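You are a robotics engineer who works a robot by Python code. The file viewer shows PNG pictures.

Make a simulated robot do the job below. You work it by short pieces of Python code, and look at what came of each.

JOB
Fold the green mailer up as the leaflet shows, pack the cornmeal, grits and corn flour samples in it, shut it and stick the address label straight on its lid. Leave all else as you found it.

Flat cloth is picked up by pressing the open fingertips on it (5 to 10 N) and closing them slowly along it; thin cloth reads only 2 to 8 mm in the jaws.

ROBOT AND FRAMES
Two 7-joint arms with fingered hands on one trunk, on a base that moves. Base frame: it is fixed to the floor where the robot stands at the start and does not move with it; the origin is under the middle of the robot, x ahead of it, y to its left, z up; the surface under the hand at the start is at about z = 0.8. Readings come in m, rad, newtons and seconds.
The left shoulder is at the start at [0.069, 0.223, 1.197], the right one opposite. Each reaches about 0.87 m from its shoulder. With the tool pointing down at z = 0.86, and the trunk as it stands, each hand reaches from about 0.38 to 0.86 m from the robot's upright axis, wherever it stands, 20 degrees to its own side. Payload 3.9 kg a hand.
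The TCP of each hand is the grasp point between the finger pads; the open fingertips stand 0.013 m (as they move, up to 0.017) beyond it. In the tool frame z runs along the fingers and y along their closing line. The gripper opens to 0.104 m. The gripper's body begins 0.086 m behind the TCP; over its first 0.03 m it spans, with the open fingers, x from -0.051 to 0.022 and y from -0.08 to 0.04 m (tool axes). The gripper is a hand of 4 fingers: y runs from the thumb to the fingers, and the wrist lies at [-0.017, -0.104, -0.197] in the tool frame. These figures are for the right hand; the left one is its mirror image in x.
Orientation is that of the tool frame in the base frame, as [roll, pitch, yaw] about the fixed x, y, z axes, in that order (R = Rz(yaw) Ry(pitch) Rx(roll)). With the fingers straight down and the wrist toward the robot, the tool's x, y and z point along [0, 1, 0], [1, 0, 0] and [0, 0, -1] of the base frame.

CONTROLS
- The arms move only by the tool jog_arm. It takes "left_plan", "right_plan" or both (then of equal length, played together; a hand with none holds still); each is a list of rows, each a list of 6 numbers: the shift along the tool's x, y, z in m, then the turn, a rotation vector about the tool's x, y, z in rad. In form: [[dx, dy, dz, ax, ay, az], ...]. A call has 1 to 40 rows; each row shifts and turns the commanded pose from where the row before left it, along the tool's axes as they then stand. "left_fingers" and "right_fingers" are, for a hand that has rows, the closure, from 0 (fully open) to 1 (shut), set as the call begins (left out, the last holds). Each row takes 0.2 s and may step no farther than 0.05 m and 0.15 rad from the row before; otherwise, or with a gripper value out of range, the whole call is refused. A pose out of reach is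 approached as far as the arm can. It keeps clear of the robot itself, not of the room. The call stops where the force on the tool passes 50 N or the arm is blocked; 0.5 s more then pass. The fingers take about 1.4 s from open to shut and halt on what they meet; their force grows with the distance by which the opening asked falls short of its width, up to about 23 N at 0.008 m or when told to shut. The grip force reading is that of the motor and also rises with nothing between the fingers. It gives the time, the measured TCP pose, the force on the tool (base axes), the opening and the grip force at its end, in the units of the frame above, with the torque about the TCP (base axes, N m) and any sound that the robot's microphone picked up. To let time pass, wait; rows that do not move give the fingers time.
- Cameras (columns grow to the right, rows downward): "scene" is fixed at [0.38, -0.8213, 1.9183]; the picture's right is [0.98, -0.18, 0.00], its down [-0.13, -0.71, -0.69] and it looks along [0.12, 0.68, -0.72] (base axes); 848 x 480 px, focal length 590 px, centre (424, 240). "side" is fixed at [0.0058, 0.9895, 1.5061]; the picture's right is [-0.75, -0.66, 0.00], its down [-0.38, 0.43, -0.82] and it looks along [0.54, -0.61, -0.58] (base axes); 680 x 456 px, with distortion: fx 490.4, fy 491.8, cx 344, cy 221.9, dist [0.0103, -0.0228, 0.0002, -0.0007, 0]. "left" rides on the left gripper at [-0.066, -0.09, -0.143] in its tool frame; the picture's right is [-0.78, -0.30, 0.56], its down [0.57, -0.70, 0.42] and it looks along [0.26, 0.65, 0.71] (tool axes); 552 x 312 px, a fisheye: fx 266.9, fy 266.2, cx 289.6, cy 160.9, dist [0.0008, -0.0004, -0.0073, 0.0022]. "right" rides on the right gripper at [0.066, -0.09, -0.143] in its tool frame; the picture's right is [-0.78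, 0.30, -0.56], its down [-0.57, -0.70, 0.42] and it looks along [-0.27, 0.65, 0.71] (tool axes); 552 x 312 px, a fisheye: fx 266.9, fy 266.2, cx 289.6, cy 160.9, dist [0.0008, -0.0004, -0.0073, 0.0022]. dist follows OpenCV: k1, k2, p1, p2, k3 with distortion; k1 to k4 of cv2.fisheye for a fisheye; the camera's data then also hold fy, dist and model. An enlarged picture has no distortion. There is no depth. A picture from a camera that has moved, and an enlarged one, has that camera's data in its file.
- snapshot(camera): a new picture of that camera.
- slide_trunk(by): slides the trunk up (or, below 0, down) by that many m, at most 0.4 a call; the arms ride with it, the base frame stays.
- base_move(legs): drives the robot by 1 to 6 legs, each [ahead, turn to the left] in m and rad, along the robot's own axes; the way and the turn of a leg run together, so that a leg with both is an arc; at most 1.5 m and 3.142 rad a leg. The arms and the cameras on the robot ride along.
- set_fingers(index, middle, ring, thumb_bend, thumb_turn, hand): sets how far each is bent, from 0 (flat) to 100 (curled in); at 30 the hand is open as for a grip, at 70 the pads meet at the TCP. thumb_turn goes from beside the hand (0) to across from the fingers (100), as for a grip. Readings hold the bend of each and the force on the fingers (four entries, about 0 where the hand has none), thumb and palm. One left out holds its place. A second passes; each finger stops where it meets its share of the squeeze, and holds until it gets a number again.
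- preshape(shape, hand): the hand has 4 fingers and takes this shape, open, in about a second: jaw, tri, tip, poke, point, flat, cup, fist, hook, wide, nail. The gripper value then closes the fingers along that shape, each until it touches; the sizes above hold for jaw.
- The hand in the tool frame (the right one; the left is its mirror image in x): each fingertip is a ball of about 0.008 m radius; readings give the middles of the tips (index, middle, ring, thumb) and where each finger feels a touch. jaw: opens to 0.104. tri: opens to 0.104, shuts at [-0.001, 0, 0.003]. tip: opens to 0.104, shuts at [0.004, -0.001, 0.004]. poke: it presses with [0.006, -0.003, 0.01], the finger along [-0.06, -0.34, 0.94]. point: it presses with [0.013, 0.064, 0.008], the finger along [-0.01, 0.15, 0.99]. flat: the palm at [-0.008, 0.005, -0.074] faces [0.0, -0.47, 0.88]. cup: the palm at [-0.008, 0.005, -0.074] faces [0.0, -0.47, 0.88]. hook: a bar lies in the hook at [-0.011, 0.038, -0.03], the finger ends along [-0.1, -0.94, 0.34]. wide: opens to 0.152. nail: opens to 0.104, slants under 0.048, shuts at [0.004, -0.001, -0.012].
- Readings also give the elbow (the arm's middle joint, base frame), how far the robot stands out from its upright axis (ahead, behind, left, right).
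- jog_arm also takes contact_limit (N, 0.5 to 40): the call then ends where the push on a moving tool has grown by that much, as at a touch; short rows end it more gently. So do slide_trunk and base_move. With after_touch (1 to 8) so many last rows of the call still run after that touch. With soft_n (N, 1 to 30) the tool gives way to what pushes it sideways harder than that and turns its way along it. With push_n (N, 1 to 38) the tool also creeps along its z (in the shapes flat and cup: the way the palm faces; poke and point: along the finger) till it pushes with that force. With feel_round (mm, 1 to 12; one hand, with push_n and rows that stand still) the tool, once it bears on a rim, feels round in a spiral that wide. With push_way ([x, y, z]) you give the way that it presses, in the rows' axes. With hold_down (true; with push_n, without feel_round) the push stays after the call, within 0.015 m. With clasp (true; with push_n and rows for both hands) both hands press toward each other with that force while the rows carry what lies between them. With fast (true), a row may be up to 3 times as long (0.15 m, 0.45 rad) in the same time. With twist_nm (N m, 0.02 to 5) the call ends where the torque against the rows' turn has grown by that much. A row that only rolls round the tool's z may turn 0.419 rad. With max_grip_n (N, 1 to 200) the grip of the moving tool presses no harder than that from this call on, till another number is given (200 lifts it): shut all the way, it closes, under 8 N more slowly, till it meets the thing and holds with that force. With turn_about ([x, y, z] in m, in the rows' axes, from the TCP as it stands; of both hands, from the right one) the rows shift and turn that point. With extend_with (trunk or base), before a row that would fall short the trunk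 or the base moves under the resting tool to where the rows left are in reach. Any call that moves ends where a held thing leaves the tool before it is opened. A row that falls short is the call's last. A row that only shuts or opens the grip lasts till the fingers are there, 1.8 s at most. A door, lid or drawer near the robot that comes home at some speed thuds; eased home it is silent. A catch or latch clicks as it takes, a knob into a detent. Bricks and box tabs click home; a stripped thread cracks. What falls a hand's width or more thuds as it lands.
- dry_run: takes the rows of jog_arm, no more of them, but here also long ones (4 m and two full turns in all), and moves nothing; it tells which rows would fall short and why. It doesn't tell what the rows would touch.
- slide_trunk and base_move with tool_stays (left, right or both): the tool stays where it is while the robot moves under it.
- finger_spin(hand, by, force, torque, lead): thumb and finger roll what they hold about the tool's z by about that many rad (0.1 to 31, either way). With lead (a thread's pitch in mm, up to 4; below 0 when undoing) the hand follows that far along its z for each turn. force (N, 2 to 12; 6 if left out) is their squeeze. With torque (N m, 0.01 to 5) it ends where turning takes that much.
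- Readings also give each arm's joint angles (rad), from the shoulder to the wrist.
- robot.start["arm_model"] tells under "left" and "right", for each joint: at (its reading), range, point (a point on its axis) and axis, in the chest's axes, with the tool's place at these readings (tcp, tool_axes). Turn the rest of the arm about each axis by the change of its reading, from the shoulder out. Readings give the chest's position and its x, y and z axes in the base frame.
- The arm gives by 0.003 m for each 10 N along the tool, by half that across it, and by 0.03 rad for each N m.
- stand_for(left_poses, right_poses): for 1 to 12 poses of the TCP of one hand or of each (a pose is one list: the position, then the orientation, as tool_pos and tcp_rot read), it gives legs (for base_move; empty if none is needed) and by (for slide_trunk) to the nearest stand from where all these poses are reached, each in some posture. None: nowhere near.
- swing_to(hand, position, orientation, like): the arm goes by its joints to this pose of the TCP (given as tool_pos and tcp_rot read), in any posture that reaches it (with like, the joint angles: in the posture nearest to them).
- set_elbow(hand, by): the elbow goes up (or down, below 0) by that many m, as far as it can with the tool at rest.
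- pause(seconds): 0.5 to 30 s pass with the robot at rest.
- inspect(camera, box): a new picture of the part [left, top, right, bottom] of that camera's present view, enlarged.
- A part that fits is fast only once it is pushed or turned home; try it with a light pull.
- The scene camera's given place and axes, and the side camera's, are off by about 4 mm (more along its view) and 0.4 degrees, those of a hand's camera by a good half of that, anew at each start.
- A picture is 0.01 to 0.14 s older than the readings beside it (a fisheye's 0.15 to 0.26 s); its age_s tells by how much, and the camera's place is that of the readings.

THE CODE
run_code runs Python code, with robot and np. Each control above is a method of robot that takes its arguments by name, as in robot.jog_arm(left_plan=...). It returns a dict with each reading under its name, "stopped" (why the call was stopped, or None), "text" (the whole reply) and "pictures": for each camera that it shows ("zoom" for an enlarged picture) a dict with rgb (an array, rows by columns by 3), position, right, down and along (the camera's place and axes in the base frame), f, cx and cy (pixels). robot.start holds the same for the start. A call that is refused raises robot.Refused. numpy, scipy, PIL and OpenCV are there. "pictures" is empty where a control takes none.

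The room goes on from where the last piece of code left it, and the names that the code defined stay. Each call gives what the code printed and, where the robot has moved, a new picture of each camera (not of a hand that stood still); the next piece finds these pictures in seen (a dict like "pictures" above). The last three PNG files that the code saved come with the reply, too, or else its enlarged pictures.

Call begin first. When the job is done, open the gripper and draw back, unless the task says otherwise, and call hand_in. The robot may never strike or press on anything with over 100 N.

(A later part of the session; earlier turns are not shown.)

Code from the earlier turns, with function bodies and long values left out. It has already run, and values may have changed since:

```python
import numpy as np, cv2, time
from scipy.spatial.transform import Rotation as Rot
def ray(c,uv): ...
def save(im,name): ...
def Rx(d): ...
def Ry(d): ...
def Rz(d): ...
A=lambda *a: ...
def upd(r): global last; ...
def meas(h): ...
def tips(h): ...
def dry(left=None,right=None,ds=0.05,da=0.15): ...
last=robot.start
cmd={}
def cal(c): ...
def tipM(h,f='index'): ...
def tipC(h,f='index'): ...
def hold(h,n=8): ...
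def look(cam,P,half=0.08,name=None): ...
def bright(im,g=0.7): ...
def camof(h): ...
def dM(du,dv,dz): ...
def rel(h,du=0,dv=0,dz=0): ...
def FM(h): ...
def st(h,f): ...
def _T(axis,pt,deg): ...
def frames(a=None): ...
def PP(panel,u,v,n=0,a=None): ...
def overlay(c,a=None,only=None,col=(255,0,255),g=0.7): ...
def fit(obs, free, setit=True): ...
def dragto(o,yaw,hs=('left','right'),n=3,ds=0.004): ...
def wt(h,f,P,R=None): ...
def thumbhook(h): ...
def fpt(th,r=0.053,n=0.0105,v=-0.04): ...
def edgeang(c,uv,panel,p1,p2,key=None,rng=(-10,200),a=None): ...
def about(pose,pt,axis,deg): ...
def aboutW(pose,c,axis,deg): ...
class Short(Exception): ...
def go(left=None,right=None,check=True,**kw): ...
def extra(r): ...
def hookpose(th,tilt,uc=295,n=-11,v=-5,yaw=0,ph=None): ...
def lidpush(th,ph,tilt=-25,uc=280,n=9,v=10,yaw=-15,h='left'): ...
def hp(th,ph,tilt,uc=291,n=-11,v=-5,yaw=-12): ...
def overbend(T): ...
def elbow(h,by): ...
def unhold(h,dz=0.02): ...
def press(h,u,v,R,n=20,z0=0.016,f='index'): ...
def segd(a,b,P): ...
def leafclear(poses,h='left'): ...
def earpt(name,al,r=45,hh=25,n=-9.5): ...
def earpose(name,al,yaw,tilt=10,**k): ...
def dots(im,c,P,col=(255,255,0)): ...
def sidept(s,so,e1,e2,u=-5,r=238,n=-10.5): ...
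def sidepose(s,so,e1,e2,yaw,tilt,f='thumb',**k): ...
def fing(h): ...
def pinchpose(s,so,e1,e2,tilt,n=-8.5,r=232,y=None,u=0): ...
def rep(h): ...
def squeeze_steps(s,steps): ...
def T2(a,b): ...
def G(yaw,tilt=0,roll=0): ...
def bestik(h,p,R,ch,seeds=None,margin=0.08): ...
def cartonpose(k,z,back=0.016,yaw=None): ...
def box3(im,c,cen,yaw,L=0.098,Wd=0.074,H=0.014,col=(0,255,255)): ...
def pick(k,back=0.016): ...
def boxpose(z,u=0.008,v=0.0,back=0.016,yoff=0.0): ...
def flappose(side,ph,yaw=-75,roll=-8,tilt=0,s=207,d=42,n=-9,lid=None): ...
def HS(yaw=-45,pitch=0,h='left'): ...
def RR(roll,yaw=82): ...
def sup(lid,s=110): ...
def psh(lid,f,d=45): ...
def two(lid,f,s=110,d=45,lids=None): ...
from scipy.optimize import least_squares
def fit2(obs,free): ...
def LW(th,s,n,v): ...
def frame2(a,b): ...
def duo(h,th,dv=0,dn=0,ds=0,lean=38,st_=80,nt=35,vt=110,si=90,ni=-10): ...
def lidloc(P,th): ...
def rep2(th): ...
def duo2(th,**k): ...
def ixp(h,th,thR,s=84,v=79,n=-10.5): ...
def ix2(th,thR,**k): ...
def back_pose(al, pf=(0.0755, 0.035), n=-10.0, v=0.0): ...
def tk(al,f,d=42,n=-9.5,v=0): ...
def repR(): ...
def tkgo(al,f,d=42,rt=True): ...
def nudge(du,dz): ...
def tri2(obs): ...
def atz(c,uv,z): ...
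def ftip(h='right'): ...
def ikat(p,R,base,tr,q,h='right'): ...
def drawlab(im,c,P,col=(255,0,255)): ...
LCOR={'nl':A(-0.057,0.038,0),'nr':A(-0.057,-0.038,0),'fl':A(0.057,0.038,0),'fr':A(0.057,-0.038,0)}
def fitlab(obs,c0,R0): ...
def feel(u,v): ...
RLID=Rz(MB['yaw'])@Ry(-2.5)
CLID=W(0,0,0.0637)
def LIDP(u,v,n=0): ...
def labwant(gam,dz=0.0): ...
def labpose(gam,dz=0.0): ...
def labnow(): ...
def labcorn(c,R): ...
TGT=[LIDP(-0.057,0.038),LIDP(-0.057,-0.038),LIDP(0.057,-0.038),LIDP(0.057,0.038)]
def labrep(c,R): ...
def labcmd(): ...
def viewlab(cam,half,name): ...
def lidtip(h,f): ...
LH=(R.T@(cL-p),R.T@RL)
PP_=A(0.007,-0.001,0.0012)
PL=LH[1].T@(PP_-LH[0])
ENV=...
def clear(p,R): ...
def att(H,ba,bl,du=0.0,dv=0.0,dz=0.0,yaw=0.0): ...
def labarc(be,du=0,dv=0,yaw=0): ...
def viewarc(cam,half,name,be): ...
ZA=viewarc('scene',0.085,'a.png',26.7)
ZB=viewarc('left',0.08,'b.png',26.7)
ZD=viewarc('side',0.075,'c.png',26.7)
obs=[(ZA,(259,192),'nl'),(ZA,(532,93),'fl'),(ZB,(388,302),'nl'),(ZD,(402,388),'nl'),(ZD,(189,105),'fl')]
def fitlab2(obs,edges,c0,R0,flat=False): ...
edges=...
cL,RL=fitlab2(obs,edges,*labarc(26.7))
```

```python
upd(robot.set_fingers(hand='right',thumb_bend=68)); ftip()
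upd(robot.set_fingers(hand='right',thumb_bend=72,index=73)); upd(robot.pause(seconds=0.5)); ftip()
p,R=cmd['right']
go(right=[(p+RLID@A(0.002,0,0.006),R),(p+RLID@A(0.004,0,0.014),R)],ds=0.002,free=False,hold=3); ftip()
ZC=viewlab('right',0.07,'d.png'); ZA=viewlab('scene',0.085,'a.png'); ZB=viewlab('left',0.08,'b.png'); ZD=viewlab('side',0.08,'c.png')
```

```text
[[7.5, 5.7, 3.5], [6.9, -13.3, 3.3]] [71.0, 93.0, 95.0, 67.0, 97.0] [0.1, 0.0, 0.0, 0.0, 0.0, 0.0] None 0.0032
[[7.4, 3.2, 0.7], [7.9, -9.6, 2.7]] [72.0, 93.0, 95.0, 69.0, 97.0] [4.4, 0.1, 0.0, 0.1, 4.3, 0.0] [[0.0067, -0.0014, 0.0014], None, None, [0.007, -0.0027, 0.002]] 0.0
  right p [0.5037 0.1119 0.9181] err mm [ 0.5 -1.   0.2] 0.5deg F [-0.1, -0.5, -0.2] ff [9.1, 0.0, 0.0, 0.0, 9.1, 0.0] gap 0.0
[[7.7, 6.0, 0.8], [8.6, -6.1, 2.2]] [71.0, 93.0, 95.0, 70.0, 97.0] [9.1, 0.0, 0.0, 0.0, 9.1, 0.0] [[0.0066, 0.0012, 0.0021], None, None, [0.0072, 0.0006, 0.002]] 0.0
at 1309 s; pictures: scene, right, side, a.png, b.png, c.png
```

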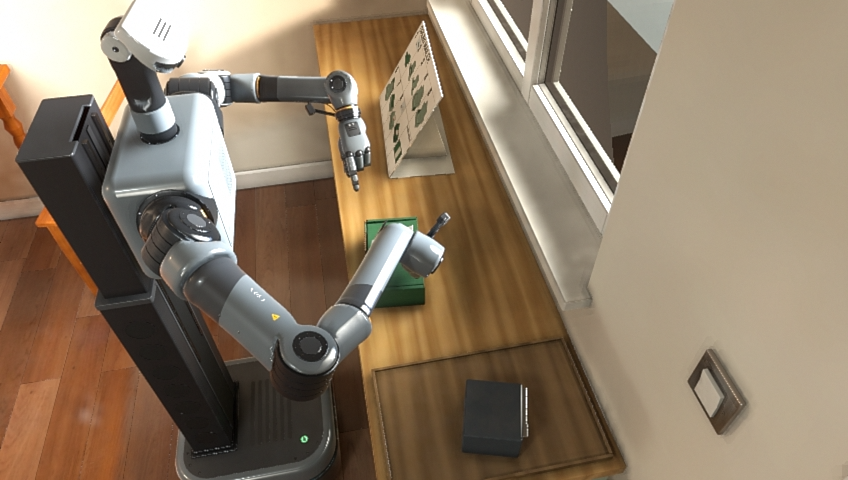

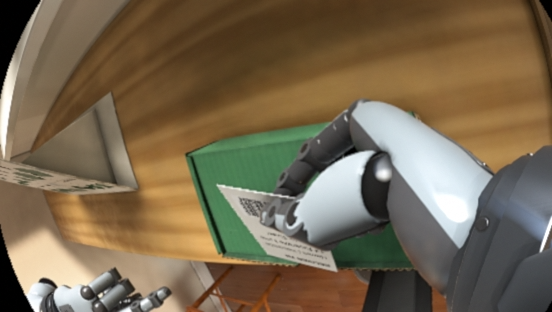

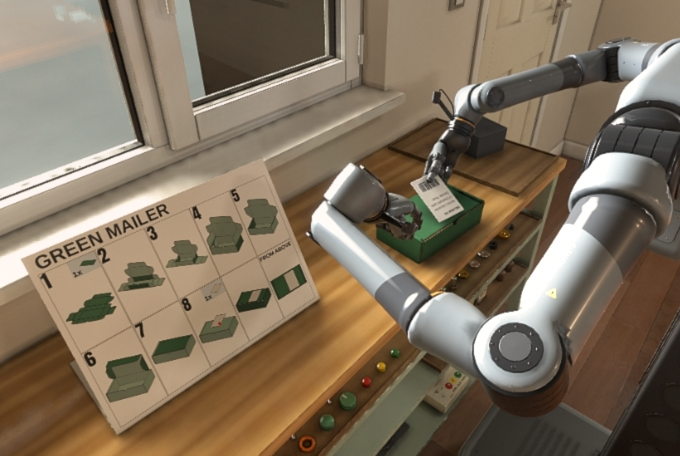

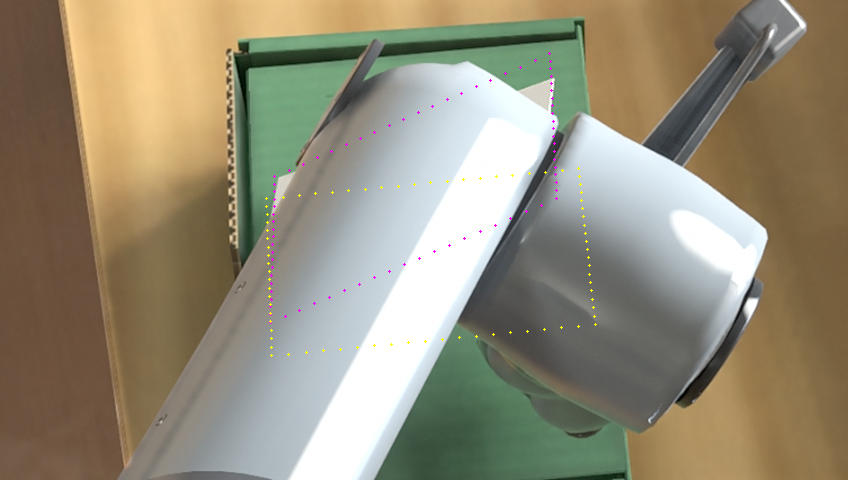

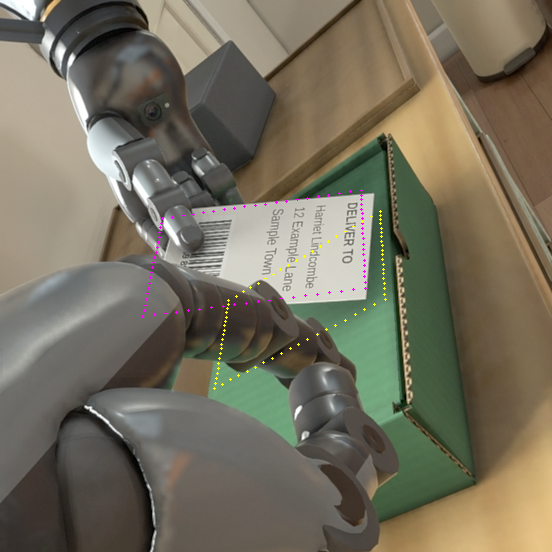

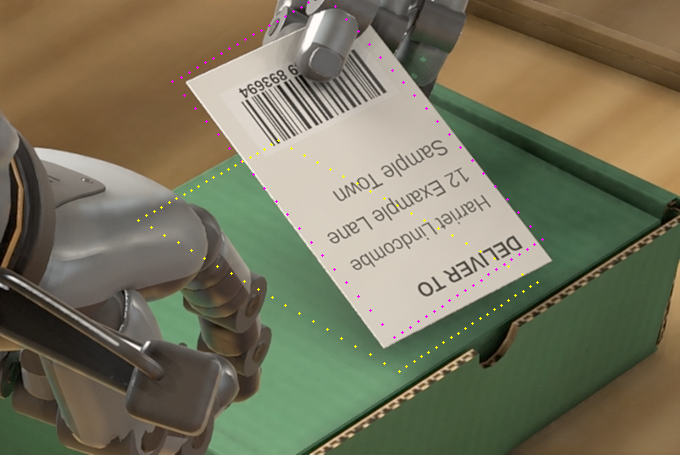

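```python
obs=[(ZA,(278,177),'nl'),(ZA,(555,77),'fl'),(ZB,(366,299),'nl'),(ZB,(374,194),'nr'),(ZD,(384,348),'nl'),(ZD,(552,260),'nr'),(ZD,(186,81),'fl')]
cL,RL=fitlab(obs,*labcmd()); labrep(cL,RL)
p,R=cmd['right']; LH=(R.T@(cL-p),R.T@RL)
PP_=A(0.0075,0.0,0.0016); PL=LH[1].T@(PP_-LH[0]); print('pinch in label',PL,'normal in tool',LH[1][:,2],'x in label',LH[1][0])
for H,ba,bl in((0.041,23,5),(0.041,22.5,7),(0.034,24,12),(0.028,27,19),(0.023,31,25),(0.021,33,28),(0.019,36,31)):
    p,R=att(H,ba,bl); c=p+R@LH[0]; Rr=R@LH[1]; be=np.degrees(np.arcsin(H/(PL[0]+0.057)))
    reln=np.degrees(np.arccos((RLID@Ry(-be))[:,2]@Rr[:,2]))
    print(H,ba,bl,'beta',round(be,1),'rel',round(reln),{k:float(v) for k,v in clear(p,R).items()},[np.round(((c+Rr@LCOR[k]-CLID)@RLID)*1000,1).tolist() for k in('nl','nr')],dry(right=(p,R)).split('\n')[0])
```

```text
res [0.5 0.3 0.7 0.8 0.3 0.8 0.3]
corners (lid mm) {'nl': [-51.2, 40.6, 7.6], 'nr': [-62.2, -34.4, 13.4], 'fl': [51.1, 29.5, 56.7], 'fr': [40.1, -45.5, 62.4]} euler [ -4.8 -25.5  -6.2]
pinch in label [ 0.042  -0.0099  0.0015] normal in tool [ 0.0295 -0.9967  0.0758] x in label [0.7901 0.6123 0.0295]
0.041 23 5 beta 24.5 rel 5 {'tip': 28.3, 'iDIP': 16.2, 'iPIP': 9.2, 'mPIP': 7.1, 'mDIP': 30.5, 'rPIP': 3.6, 'rMCP': 8.3, 'iMCP': 35.5} [[-55.8, 37.7, -2.9], [-58.4, -38.0, 3.2]] every row is in reach
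0.041 22.5 7 beta 24.5 rel 7 {'tip': 28.3, 'iDIP': 16.4, 'iPIP': 9.7, 'mPIP': 8.2, 'mDIP': 31.6, 'rPIP': 5.3, 'rMCP': 11.2, 'iMCP': 36.0} [[-55.6, 37.5, -3.6], [-59.1, -38.0, 4.9]] every row is in reach
0.034 24 12 beta 20.1 rel 13 {'tip': 21.4, 'iDIP': 10.8, 'iPIP': 6.3, 'mPIP': 4.5, 'mDIP': 27.7, 'rPIP': 2.6, 'rMCP': 12.7, 'iMCP': 36.4} [[-49.8, 36.6, -16.7], [-56.3, -37.7, -2.2]] every row is in reach
0.028 27 19 beta 16.4 rel 22 {'tip': 15.6, 'iDIP': 7.2, 'iPIP': 5.7, 'mPIP': 3.4, 'mDIP': 25.8, 'rPIP': 2.4, 'rMCP': 18.8, 'iMCP': 38.9} [[-42.6, 34.9, -32.1], [-53.8, -36.9, -10.0]] every row is in reach
0.023 31 25 beta 13.4 rel 30 {'tip': 10.9, 'iDIP': 4.7, 'iPIP': 6.1, 'mPIP': 2.8, 'mDIP': 24.1, 'rPIP': 2.0, 'rMCP': 24.0, 'iMCP': 41.4} [[-34.5, 32.9, -46.5], [-51.0, -36.0, -18.9]] every row is in reach
0.021 33 28 beta 12.3 rel 34 {'tip': 9.1, 'iDIP': 4.0, 'iPIP': 6.6, 'mPIP': 3.0, 'mDIP': 23.6, 'rPIP': 2.2, 'rMCP': 26.8, 'iMCP': 42.9} [[-30.3, 31.7, -52.8], [-49.8, -35.4, -22.9]] every row is in reach
0.019 36 31 beta 11.1 rel 39 {'tip': 7.3, 'iDIP': 3.5, 'iPIP': 7.5, 'mPIP': 3.2, 'mDIP': 22.9, 'rPIP': 2.1, 'rMCP': 29.4, 'iMCP': 44.8} [[-24.7, 30.4, -60.1], [-47.7, -34.7, -28.5]] every row is in reach
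at 1309 s; pictures: scene, side
```

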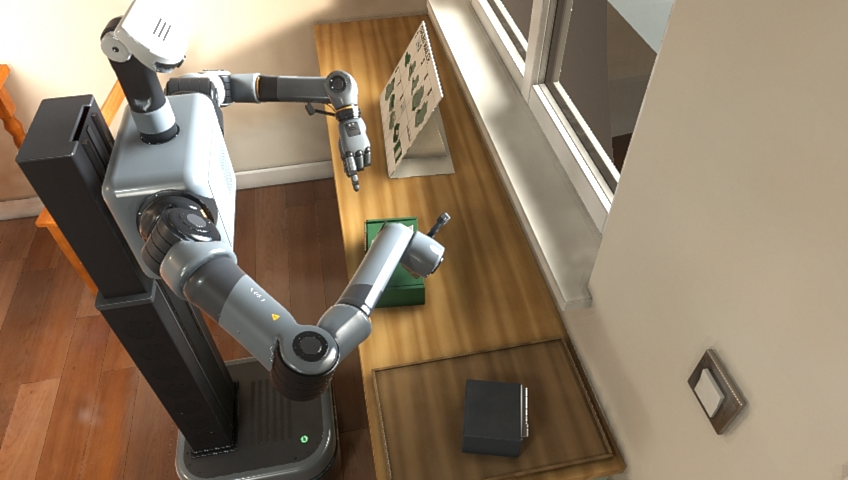

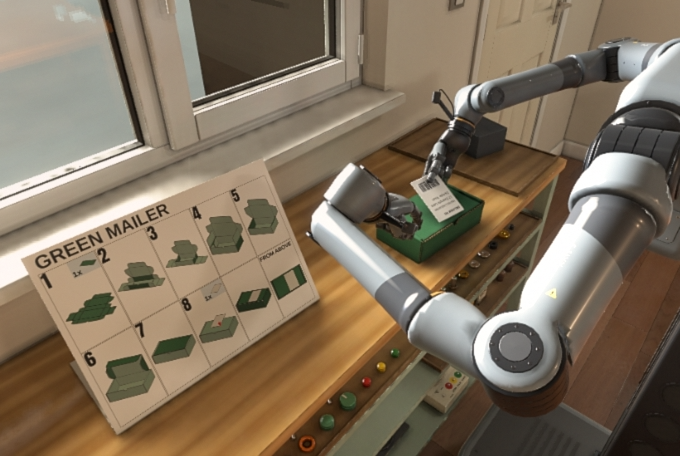

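```python
go(right=att(0.041,23,5,du=0.002,dz=0.007),ds=0.003,da=0.03,free=False,hold=1,quiet=True)
for H,ba,bl in((0.041,23,5),(0.0375,23.5,8.5),(0.034,24,12),(0.031,25.5,15.5),(0.028,27,19)):
    go(right=att(H,ba,bl,du=0.002),ds=0.0015,da=0.025,free=False,hold=1,quiet=True); print(H,lidtip('right','index'),last['right_wrist_force'],extra(last),end=' '); ftip()
ZA=viewarc('scene',0.085,'a.png',16.4); ZB=viewarc('left',0.08,'b.png',16.4); ZD=viewarc('side',0.075,'c.png',16.4)
```

```text
0.041 [ 38.9 -11.5  34.3] [-0.3, 0.1, 0.3]  [[7.7, 6.0, 0.8], [8.6, -6.1, 2.2]] [72.0, 93.0, 95.0, 70.0, 97.0] [8.9, 0.2, 0.0, 0.0, 9.3, 0.1] [[0.0076, 0.0014, 0.002], None, None, [0.0064, 0.0005, 0.0023]] 0.0
0.0375 [ 40.2 -11.7  32.1] [0.2, -1.0, 1.2]  [[7.7, 6.0, 0.8], [8.6, -6.1, 2.2]] [72.0, 93.0, 95.0, 70.0, 97.0] [8.8, 0.4, 0.0, 0.1, 9.4, 0.1] [[0.008, 0.0008, 0.002], [-0.0059, -0.0022, -0.0251], None, [0.0072, 0.0002, 0.0041]] 0.0
0.034 [ 41.9 -12.4  30.1] [-0.1, -0.1, -0.4]  [[7.7, 6.0, 0.8], [8.6, -6.1, 2.2]] [71.0, 93.0, 95.0, 70.0, 97.0] [8.9, 0.5, 0.1, 0.0, 9.5, 0.0] [[0.0077, 0.0015, 0.0005], [-0.0056, -0.0025, -0.0251], None, [0.0072, -0.0007, 0.0026]] 0.0
0.031 [ 41.7 -13.   25.8] [-0.5, -0.2, 0.1]  [[6.6, 6.0, 1.7], [8.6, -6.1, 2.2]] [71.0, 93.0, 95.0, 70.0, 97.0] [8.9, 0.7, 0.0, 0.2, 9.8, 0.1] [[0.0083, 0.0009, 0.0008], [-0.0064, -0.0011, -0.0255], None, [0.007, 0.0005, 0.0033]] 0.0
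0.028 [ 43.5 -13.7  22.6] [0.5, -0.2, 0.4]  [[6.6, 6.0, 1.7], [8.6, -6.1, 2.2]] [71.0, 93.0, 95.0, 70.0, 97.0] [9.0, 0.6, 0.0, 0.0, 10.0, 0.1] [[0.0092, 0.0009, 0.0012], [-0.006, -0.0002, -0.0243], None, [0.0079, -0.0002, 0.0045]] 0.0
at 1316 s; pictures: scene, right, side, a.png, b.png, c.png
```

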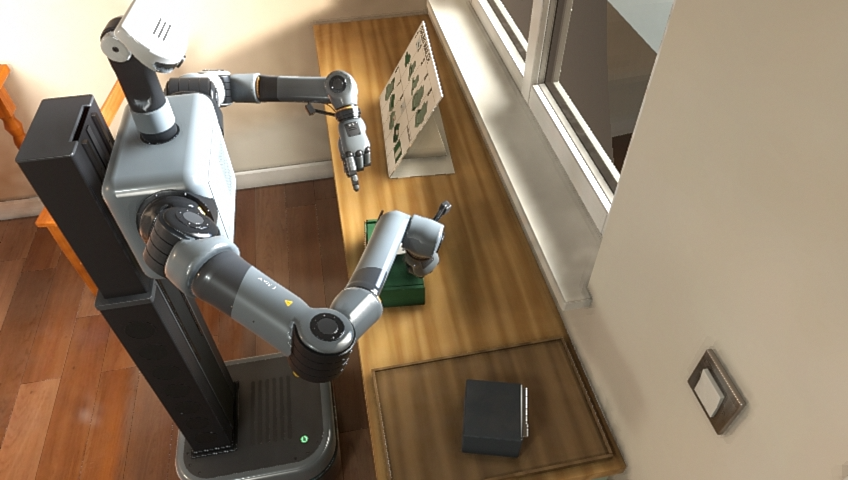

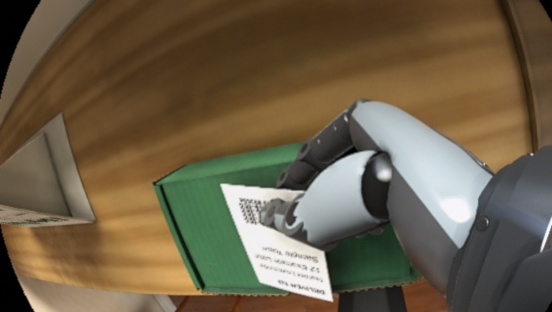

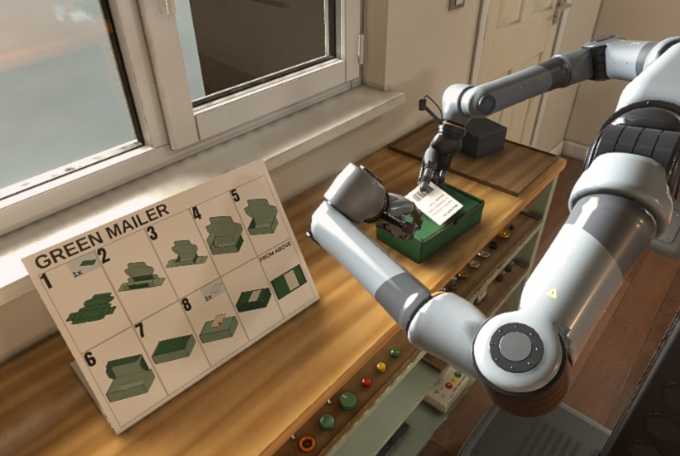

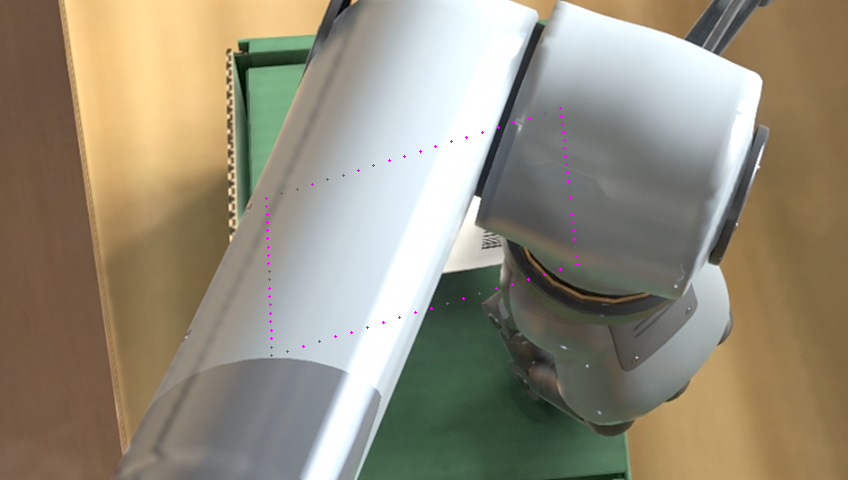

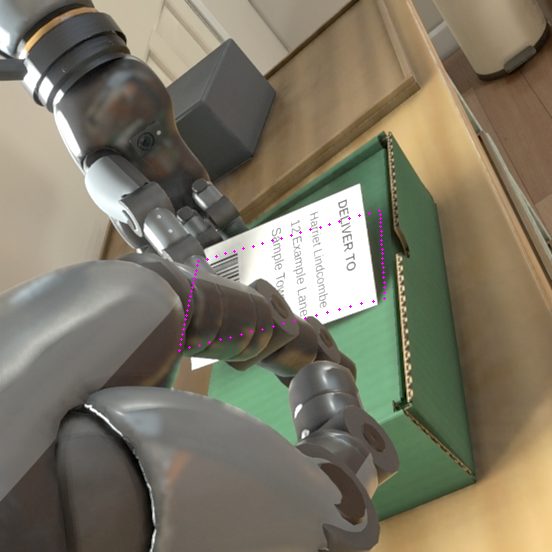

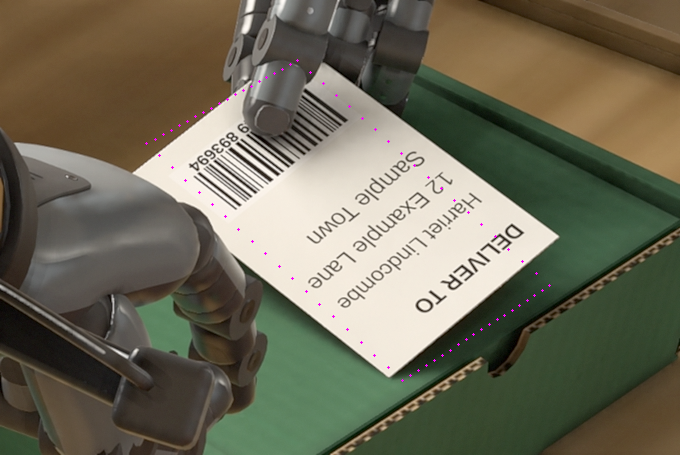

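```python
import inspect as _i
ZB=look('left',LIDP(0,0,0.01),0.075); save(drawlab(bright(ZB['rgb']),ZB,TGT,(255,255,0)),'a.png')
ZD=look('side',LIDP(0,0,0.01),0.075); save(drawlab(bright(ZD['rgb']),ZD,TGT,(255,255,0)),'b.png')
ZR=look('right',LIDP(0,0,0.01),0.075); save(drawlab(bright(ZR['rgb']),ZR,TGT,(255,255,0)),'c.png')
ftip(); print(lidtip('right','index'),lidtip('right','thumb'),lidtip('right','middle'),lidtip('right','ring'))
```

```text
[[6.6, 6.0, 1.7], [8.6, -6.1, 2.2]] [71.0, 93.0, 95.0, 70.0, 97.0] [9.0, 0.6, 0.0, 0.0, 10.0, 0.1] [[0.0092, 0.0009, 0.0012], [-0.006, -0.0002, -0.0243], None, [0.0079, -0.0002, 0.0045]] 0.0
[ 43.5 -13.7  22.6] [39.7 -9.1 33.4] [ 47.1 -58.1  48.3] [ 34.6 -73.9  50.9]
at 1316 s; pictures: a.png, b.png, c.png
```

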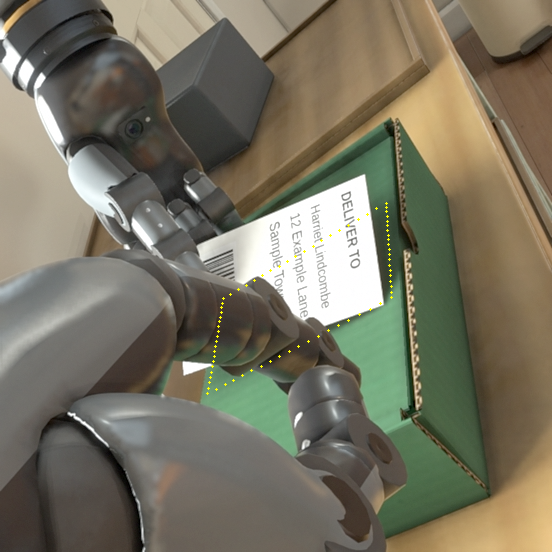

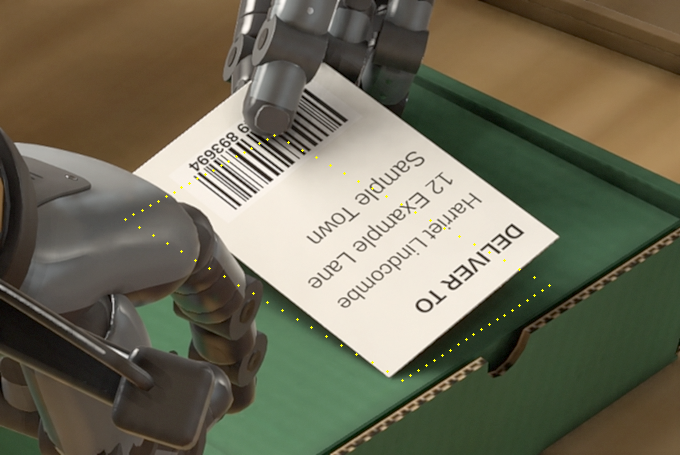

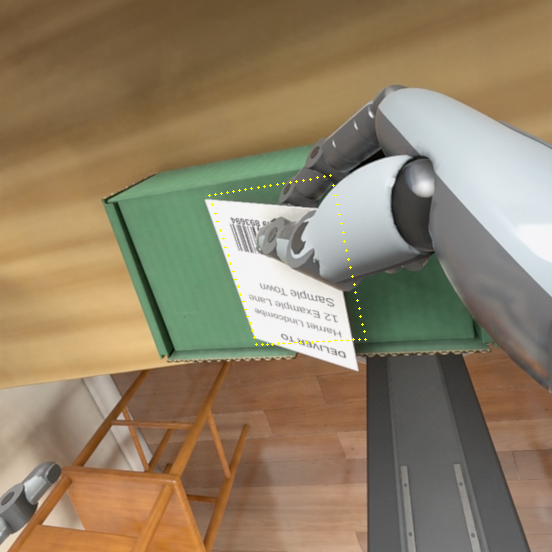

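```python
obs=[(ZB,(383,304),'nl'),(ZB,(365,175),'nr'),(ZB,(183,375),'fl'),(ZD,(389,378),'nl'),(ZD,(559,236),'nr'),(ZD,(322,62),'fr'),(ZR,(205,199),'fl'),(ZR,(254,337),'nl'),(ZR,(358,370),'nr')]
c1,R1=fitlab(obs,*labarc(13)); labrep(c1,R1)
p,R=meas('right') if False else cmd['right']
print('label in hand',R.T@(c1-p),np.round(R.T@R1,3))
print('pinch in label',R1.T@(p+R@PP_-c1))
print(np.round(np.degrees(Rot.from_matrix((R@LH[1]).T@R1).as_rotvec()),1))
labrep(*labcmd())
print(ENV); print(clear(*cmd['right']))
```

```text
res [0.1 2.5 2.6 0.9 2.4 6.5 2.3 2.  0.5]
corners (lid mm) {'nl': [-52.6, 39.7, 0.2], 'nr': [-60.6, -33.0, 20.8], 'fl': [60.3, 31.0, 13.5], 'fr': [52.3, -41.7, 34.1]} euler [-15.9  -6.7  -4.4]
label in hand [-0.0208 -0.0095  0.0317] [[ 0.753  0.59   0.291]
 [ 0.332  0.042 -0.942]
 [-0.568  0.806 -0.165]]
pinch in label [ 0.0416 -0.0072  0.0042]
[ 1.8 20.6  2. ]
corners (lid mm) {'nl': [-40.6, 34.9, -32.1], 'nr': [-51.8, -36.9, -10.0], 'fl': [61.0, 34.9, 19.7], 'fr': [49.8, -36.9, 41.7]} euler [-19. -27.  -0.]
{'tip': ((0.007, 0.005, 0.0014), 0.008), 'iDIP': ((0.008, 0.02, -0.012), 0.0095), 'iPIP': ((0.01, 0.032, -0.033), 0.011), 'mPIP': ((-0.012, 0.026, -0.028), 0.011), 'mDIP': ((-0.012, 0.003, -0.03), 0.0095), 'rPIP': ((-0.034, 0.024, -0.032), 0.011), 'rMCP': ((-0.038, 0.03, -0.085), 0.012), 'iMCP': ((0.012, 0.03, -0.085), 0.012)}
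{'tip': np.float64(15.6), 'iDIP': np.float64(7.2), 'iPIP': np.float64(6.5), 'mPIP': np.float64(3.4), 'mDIP': np.float64(25.8), 'rPIP': np.float64(2.4), 'rMCP': np.float64(18.8), 'iMCP': np.float64(40.1)}
at 1316 s; pictures: none, as the robot has not moved
```

```python
r=upd(robot.set_fingers(hand='right',middle=100,ring=100)); ftip()
print(lidtip('right','index'),lidtip('right','thumb'),lidtip('right','middle'),lidtip('right','ring'))
def three(half=0.075,lab=None):
    global ZB,ZD,ZR
    out=[]
    for cam,nm in(('left','a.png'),('side','b.png'),('right','c.png')):
        z=look(cam,LIDP(0,0,0.01),half); im=drawlab(bright(z['rgb']),z,TGT,(255,255,0))
        if lab is not None: im=drawlab(im,z,labcorn(*lab))
        save(im,nm); out.append(z)
    ZB,ZD,ZR=out
three(lab=(c1,R1))
p,R=cmd['right']
for k,(t,r_) in ENV.items(): print(k,np.round((p+R@np.array(t)-CLID)@RLID*1000,1))
```

```text
[[7.1, 4.1, 1.6], [7.7, -9.6, 3.4]] [72.0, 97.0, 100.0, 71.0, 98.0] [11.1, 0.1, 0.1, 0.1, 11.4, 0.0] [[0.0082, -0.0003, 0.0004], None, None, [0.0062, -0.0027, 0.0035]] 0.0
[ 43.4 -12.9  24.2] [37.3 -7.7 35.5] [ 49.8 -63.3  52.9] [ 38.4 -80.5  55.9]
tip [ 41.7 -11.6  23.6]
iDIP [ 55.  -25.   16.7]
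iPIP [ 71.3 -43.   15.9]
mPIP [ 49.2 -50.6  14.4]
mDIP [ 40.5 -46.4  35.3]
rPIP [ 33.  -66.1  13.4]
rMCP [  56.9 -110.7   30.8]
iMCP [ 96.  -81.3  41.1]
at 1317 s; pictures: scene, side, a.png, b.png, c.png
```

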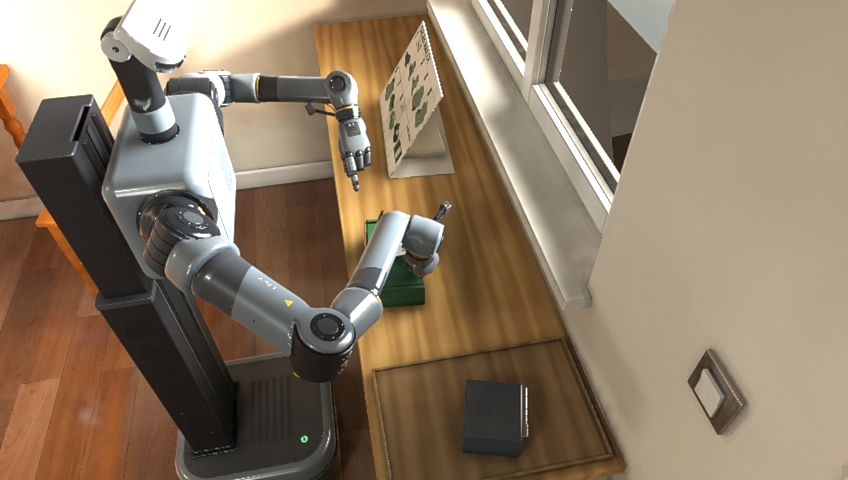

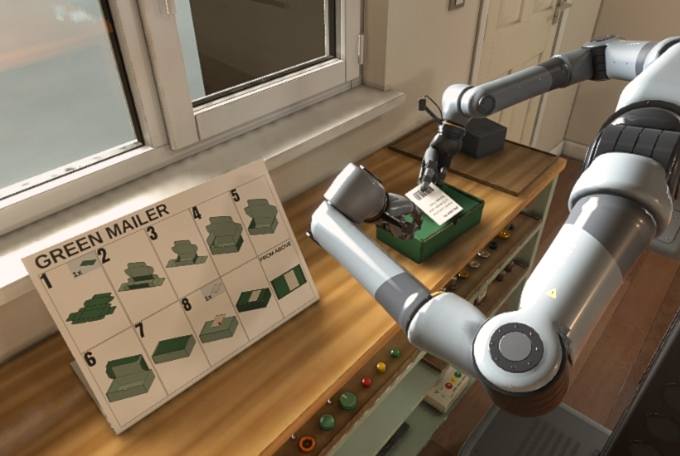

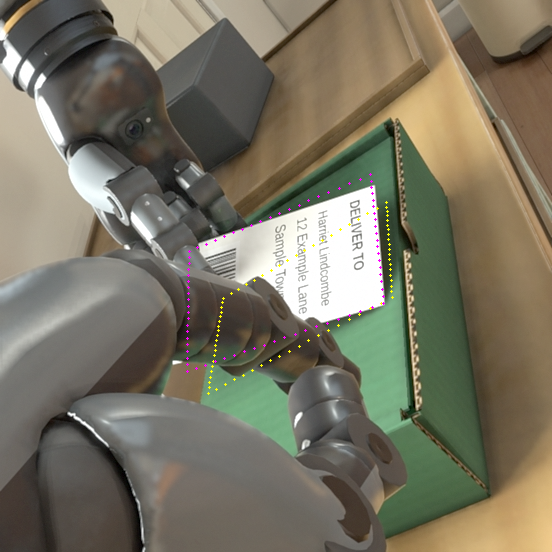

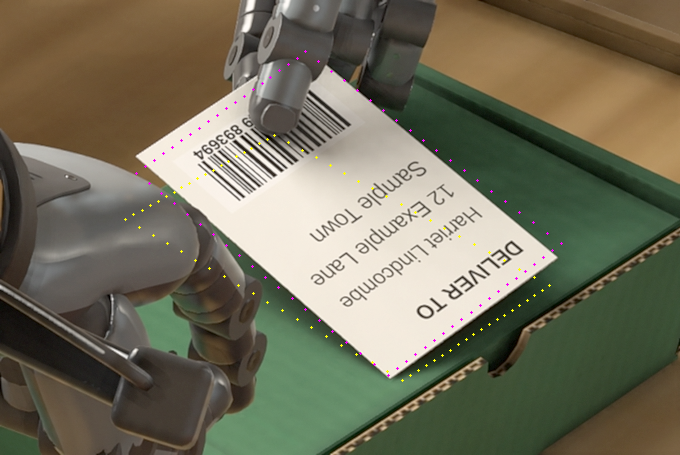

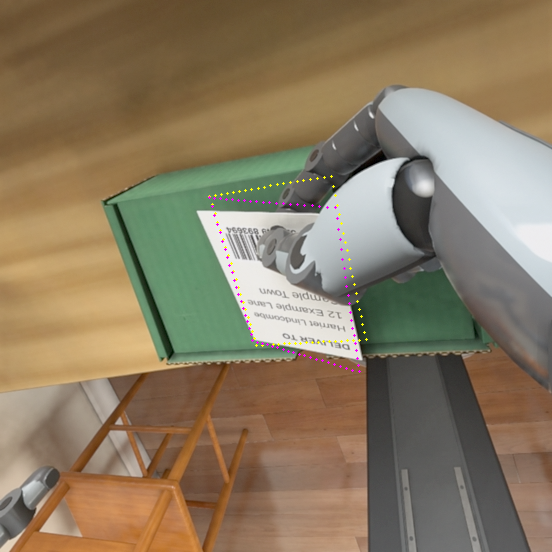

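```python
obs=[(ZB,(384,304),'nl'),(ZB,(373,185),'nr'),(ZD,(389,378),'nl'),(ZD,(557,257),'nr'),(ZD,(136,155),'fl'),(ZR,(197,210),'fl'),(ZR,(253,340),'nl'),(ZR,(362,359),'nr')]
c1,R1=fitlab(obs,c1,R1); labrep(c1,R1)
t=tips('right'); print('index in label',R1.T@(t[0]-c1),'thumb',R1.T@(t[3]-c1))
print(np.round(np.degrees(Rot.from_matrix(RLID.T@cmd['right'][1]@LH[1]).as_euler('xyz')),1))
for a in [(0.028,27,19),(0.023,31,25),(0.021,33,28),(0.019,36,31),(0.023,27,25),(0.021,25,28)]:
    print(a,{k:float(v) for k,v in clear(*att(*a)).items()})
```

```text
res [0.5 1.1 0.2 0.2 0.3 1.1 0.3 0.2]
corners (lid mm) {'nl': [-52.9, 39.3, -0.5], 'nr': [-58.9, -35.1, 13.7], 'fl': [58.4, 35.0, 23.5], 'fr': [52.5, -39.5, 37.6]} euler [-11.  -12.1  -2.2]
index in label [ 0.0443 -0.0102 -0.0058] thumb [ 0.0404 -0.0077  0.0073]
[-19. -27.  -0.]
(0.028, 27, 19) {'tip': 15.6, 'iDIP': 7.2, 'iPIP': 5.7, 'mPIP': 3.4, 'mDIP': 25.8, 'rPIP': 2.4, 'rMCP': 18.8, 'iMCP': 38.9}
(0.023, 31, 25) {'tip': 10.9, 'iDIP': 4.7, 'iPIP': 6.1, 'mPIP': 2.8, 'mDIP': 24.1, 'rPIP': 2.0, 'rMCP': 24.0, 'iMCP': 41.4}
(0.021, 33, 28) {'tip': 9.1, 'iDIP': 4.0, 'iPIP': 6.6, 'mPIP': 3.0, 'mDIP': 23.6, 'rPIP': 2.2, 'rMCP': 26.8, 'iMCP': 42.9}
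(0.019, 36, 31) {'tip': 7.3, 'iDIP': 3.5, 'iPIP': 7.5, 'mPIP': 3.2, 'mDIP': 22.9, 'rPIP': 2.1, 'rMCP': 29.4, 'iMCP': 44.8}
(0.023, 27, 25) {'tip': 10.8, 'iDIP': 3.7, 'iPIP': 3.9, 'mPIP': 2.3, 'mDIP': 24.2, 'rPIP': 2.7, 'rMCP': 23.2, 'iMCP': 39.1}
(0.021, 25, 28) {'tip': 8.9, 'iDIP': 2.0, 'iPIP': 2.5, 'mPIP': 2.0, 'mDIP': 23.9, 'rPIP': 3.7, 'rMCP': 25.5, 'iMCP': 38.5}
at 1317 s; pictures: none, as the robot has not moved
```

```python
print({k:float(v) for k,v in clear(*att(0.022,31,26)).items()})
r=go(right=[att(0.026,28.3,21.3,du=0.0013),att(0.024,29.6,23.6,du=0.0006),att(0.022,31,26,du=0.0)],free=False,ds=0.002,da=0.02,hold=2,contact_limit=6)
ftip(); print(lidtip('right','index'),lidtip('right','thumb'),lidtip('right','middle'),lidtip('right','ring'))
three()
```

```text
{'tip': 10.0, 'iDIP': 3.9, 'iPIP': 5.6, 'mPIP': 2.4, 'mDIP': 23.6, 'rPIP': 1.9, 'rMCP': 24.5, 'iMCP': 41.3}
  right p [0.5151 0.1168 0.8864] err mm [ 0.8 -1.2 -0.2] 0.1deg F [-0.5, 0.0, 0.7] ff [9.4, 0.0, 0.0, 0.1, 9.9, 0.0] gap 0.0
[[7.1, 6.1, 1.7], [7.1, -7.3, 2.4]] [71.0, 97.0, 100.0, 71.0, 97.0] [9.4, 0.0, 0.0, 0.1, 9.9, 0.0] [[0.0089, 0.0017, 0.0006], None, None, [0.0055, -0.0008, 0.0034]] 0.0
[ 42.8 -13.4  16.7] [36.4 -8.  27.2] [ 43.4 -60.   52.7] [ 30.9 -76.1  56.7]
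at 1319 s; pictures: scene, right, side, a.png, b.png, c.png
```

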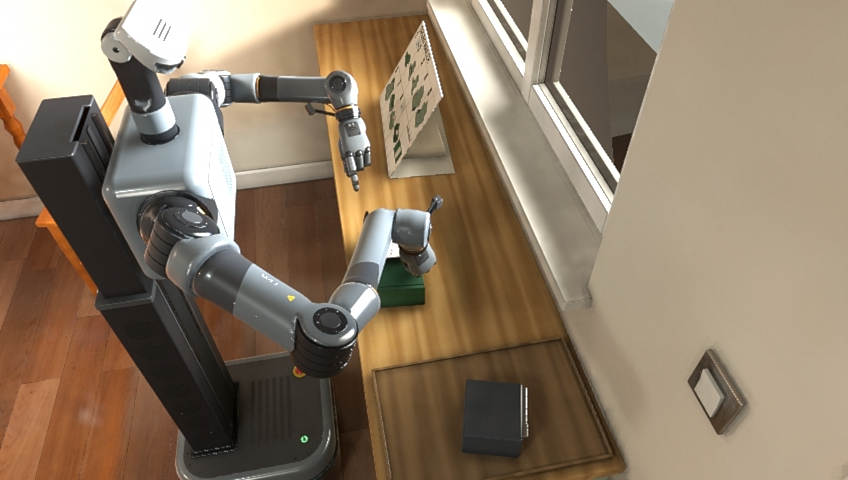

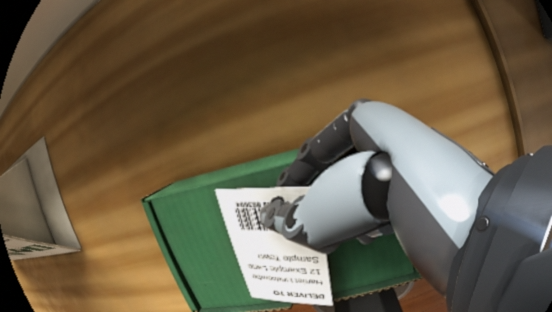

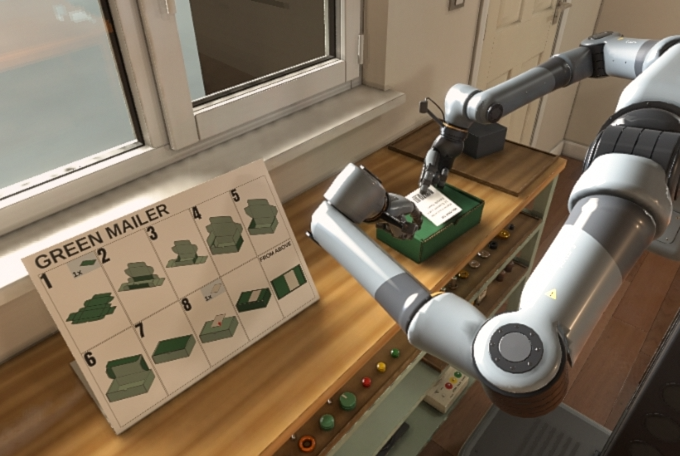

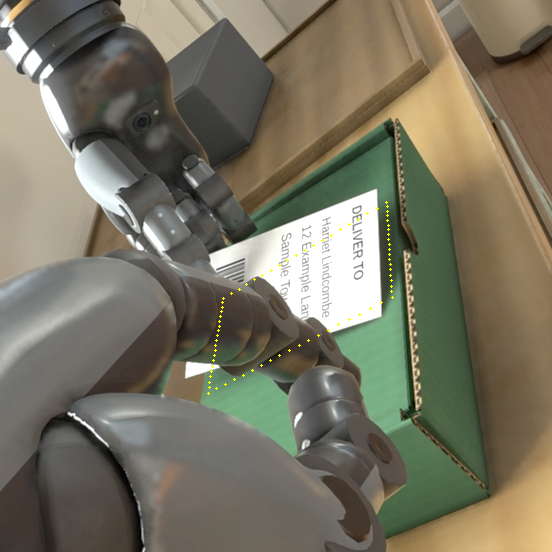

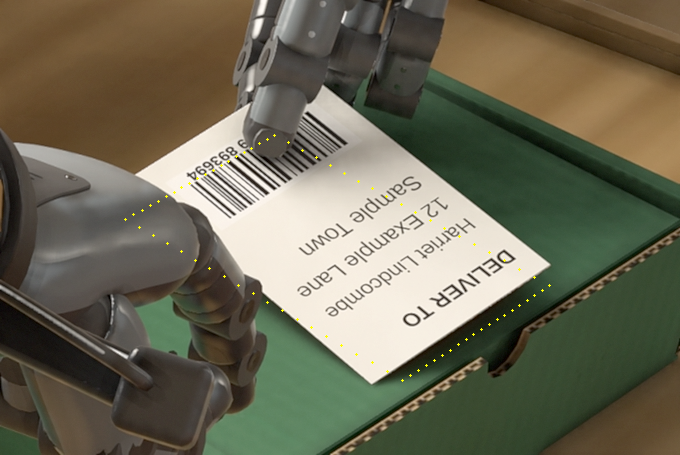

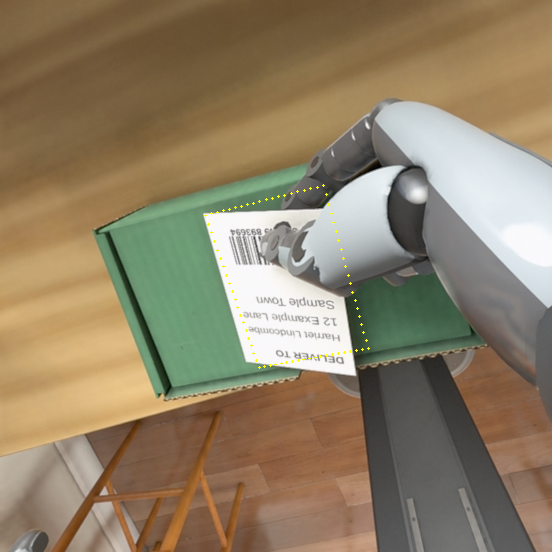

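```python
obs=[(ZB,(381,317),'nl'),(ZB,(377,189),'nr'),(ZB,(185,378),'fl'),(ZD,(371,384),'nl'),(ZD,(550,265),'nr'),(ZD,(324,85),'fr'),(ZR,(203,212),'fl'),(ZR,(246,361),'nl'),(ZR,(356,376),'nr')]
c1,R1=fitlab(obs,c1,R1); labrep(c1,R1)
t=tips('right'); print('index in label',R1.T@(t[0]-c1),'thumb',R1.T@(t[3]-c1))
```

```text
res [0.9 2.  2.6 0.7 1.6 5.5 2.2 1.5 0.5]
corners (lid mm) {'nl': [-51.0, 46.8, 0.2], 'nr': [-62.7, -26.9, 14.5], 'fl': [61.4, 31.0, 10.8], 'fr': [49.7, -42.7, 25.1]} euler [-10.9  -5.4  -8. ]
index in label [ 0.0454 -0.009  -0.0019] thumb [ 0.0393 -0.0067  0.0098]
at 1319 s; pictures: none, as the robot has not moved
```

```python
obs=[(ZB,(381,317),'nl'),(ZB,(377,189),'nr'),(ZB,(185,378),'fl'),(ZD,(371,384),'nl'),(ZD,(550,265),'nr'),(ZR,(203,212),'fl'),(ZR,(246,361),'nl'),(ZR,(356,376),'nr')]
c1,R1=fitlab2(obs,[(ZD,(324,85),'nr','fr'),(ZD,(140,173),'fl','fr')],c1,R1); labrep(c1,R1)
t=tips('right'); print('index in label',R1.T@(t[0]-c1),'thumb',R1.T@(t[3]-c1))
save(drawlab(bright(ZD['rgb']),ZD,labcorn(c1,R1)),'b.png')
def flatten(c,R):
    # predicted flat pose if nr is pressed down about nl & pinch
    t=tips('right'); Pm=(t[0]+t[3])/2; pl=R.T@(Pm-c); P=(c+R@A(pl[0],pl[1],0)-CLID)@RLID; nl=(c+R@LCOR['nl']-CLID)@RLID
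    L=pl[0]+0.057; h=np.sqrt(L**2-P[2]**2); yaw=np.arctan2(P[1]-nl[1],P[0]-nl[0])-np.arctan2(pl[1]-0.038,h)
    print('pinch in label',np.round(pl*1000,1),'lid',np.round(P*1000,1),'yaw flat',np.degrees(yaw),'dist',np.hypot(*(P-nl)[:2]),np.hypot(h,pl[1]-0.038))
flatten(c1,R1)
```

```text
res [ 0.2 -0.4  0.7  0.5 -0.1  0.4 -0.  -0.5  0.8 -0.3  0.1 -0.3  0.   0.2 -0.3 -0.1  0.   0.  -0.2  0.3  0.3 -0.1  0.5  0.2  0.2  0.7]
corners (lid mm) {'nl': [-50.9, 46.0, -1.1], 'nr': [-61.2, -27.4, 15.6], 'fl': [61.7, 33.1, 11.7], 'fr': [51.4, -40.3, 28.4]} euler [-12.8  -6.5  -6.5]
index in label [ 0.0442 -0.0106 -0.0043] thumb [ 0.0384 -0.0085  0.0076]
pinch in label [41.3 -9.6  1.6] lid [ 39.8 -11.   20.4] yaw flat -5.893440649654382 dist 0.10709076288214225 0.10730727617503204
at 1319 s; pictures: b.png
```

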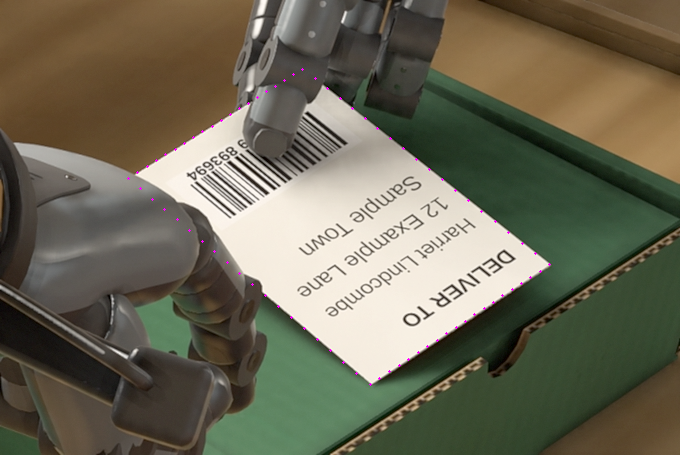

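```python
print({k:float(v) for k,v in clear(*att(0.022,31,26,yaw=6)).items()})
r=go(right=[att(0.022,31,26,yaw=3),att(0.022,31,26,yaw=6)],free=False,ds=0.002,da=0.015,hold=2,contact_limit=6)
ftip(); print(lidtip('right','index'),lidtip('right','thumb'),lidtip('right','middle'),lidtip('right','ring'))
three()
```

```text
{'tip': 10.0, 'iDIP': 3.9, 'iPIP': 7.1, 'mPIP': 2.4, 'mDIP': 23.6, 'rPIP': 1.9, 'rMCP': 24.5, 'iMCP': 45.2}
  right p [0.5152 0.1166 0.8866] err mm [ 0.4 -0.8  0. ] 0.3deg F [0.4, 0.2, 0.4] ff [9.7, 0.1, 0.0, 0.0, 10.2, 0.0] gap 0.0
[[7.1, 6.1, 1.7], [7.1, -7.3, 2.4]] [71.0, 97.0, 100.0, 71.0, 97.0] [9.7, 0.1, 0.0, 0.0, 10.2, 0.0] [[0.0087, 0.0023, -0.0001], None, None, [0.006, -0.0012, 0.0046]] 0.0
[ 42.6 -12.8  16.9] [35.7 -8.  27.3] [ 48.1 -58.9  53. ] [ 37.3 -76.2  57.1]
at 1321 s; pictures: scene, right, side, a.png, b.png, c.png
```

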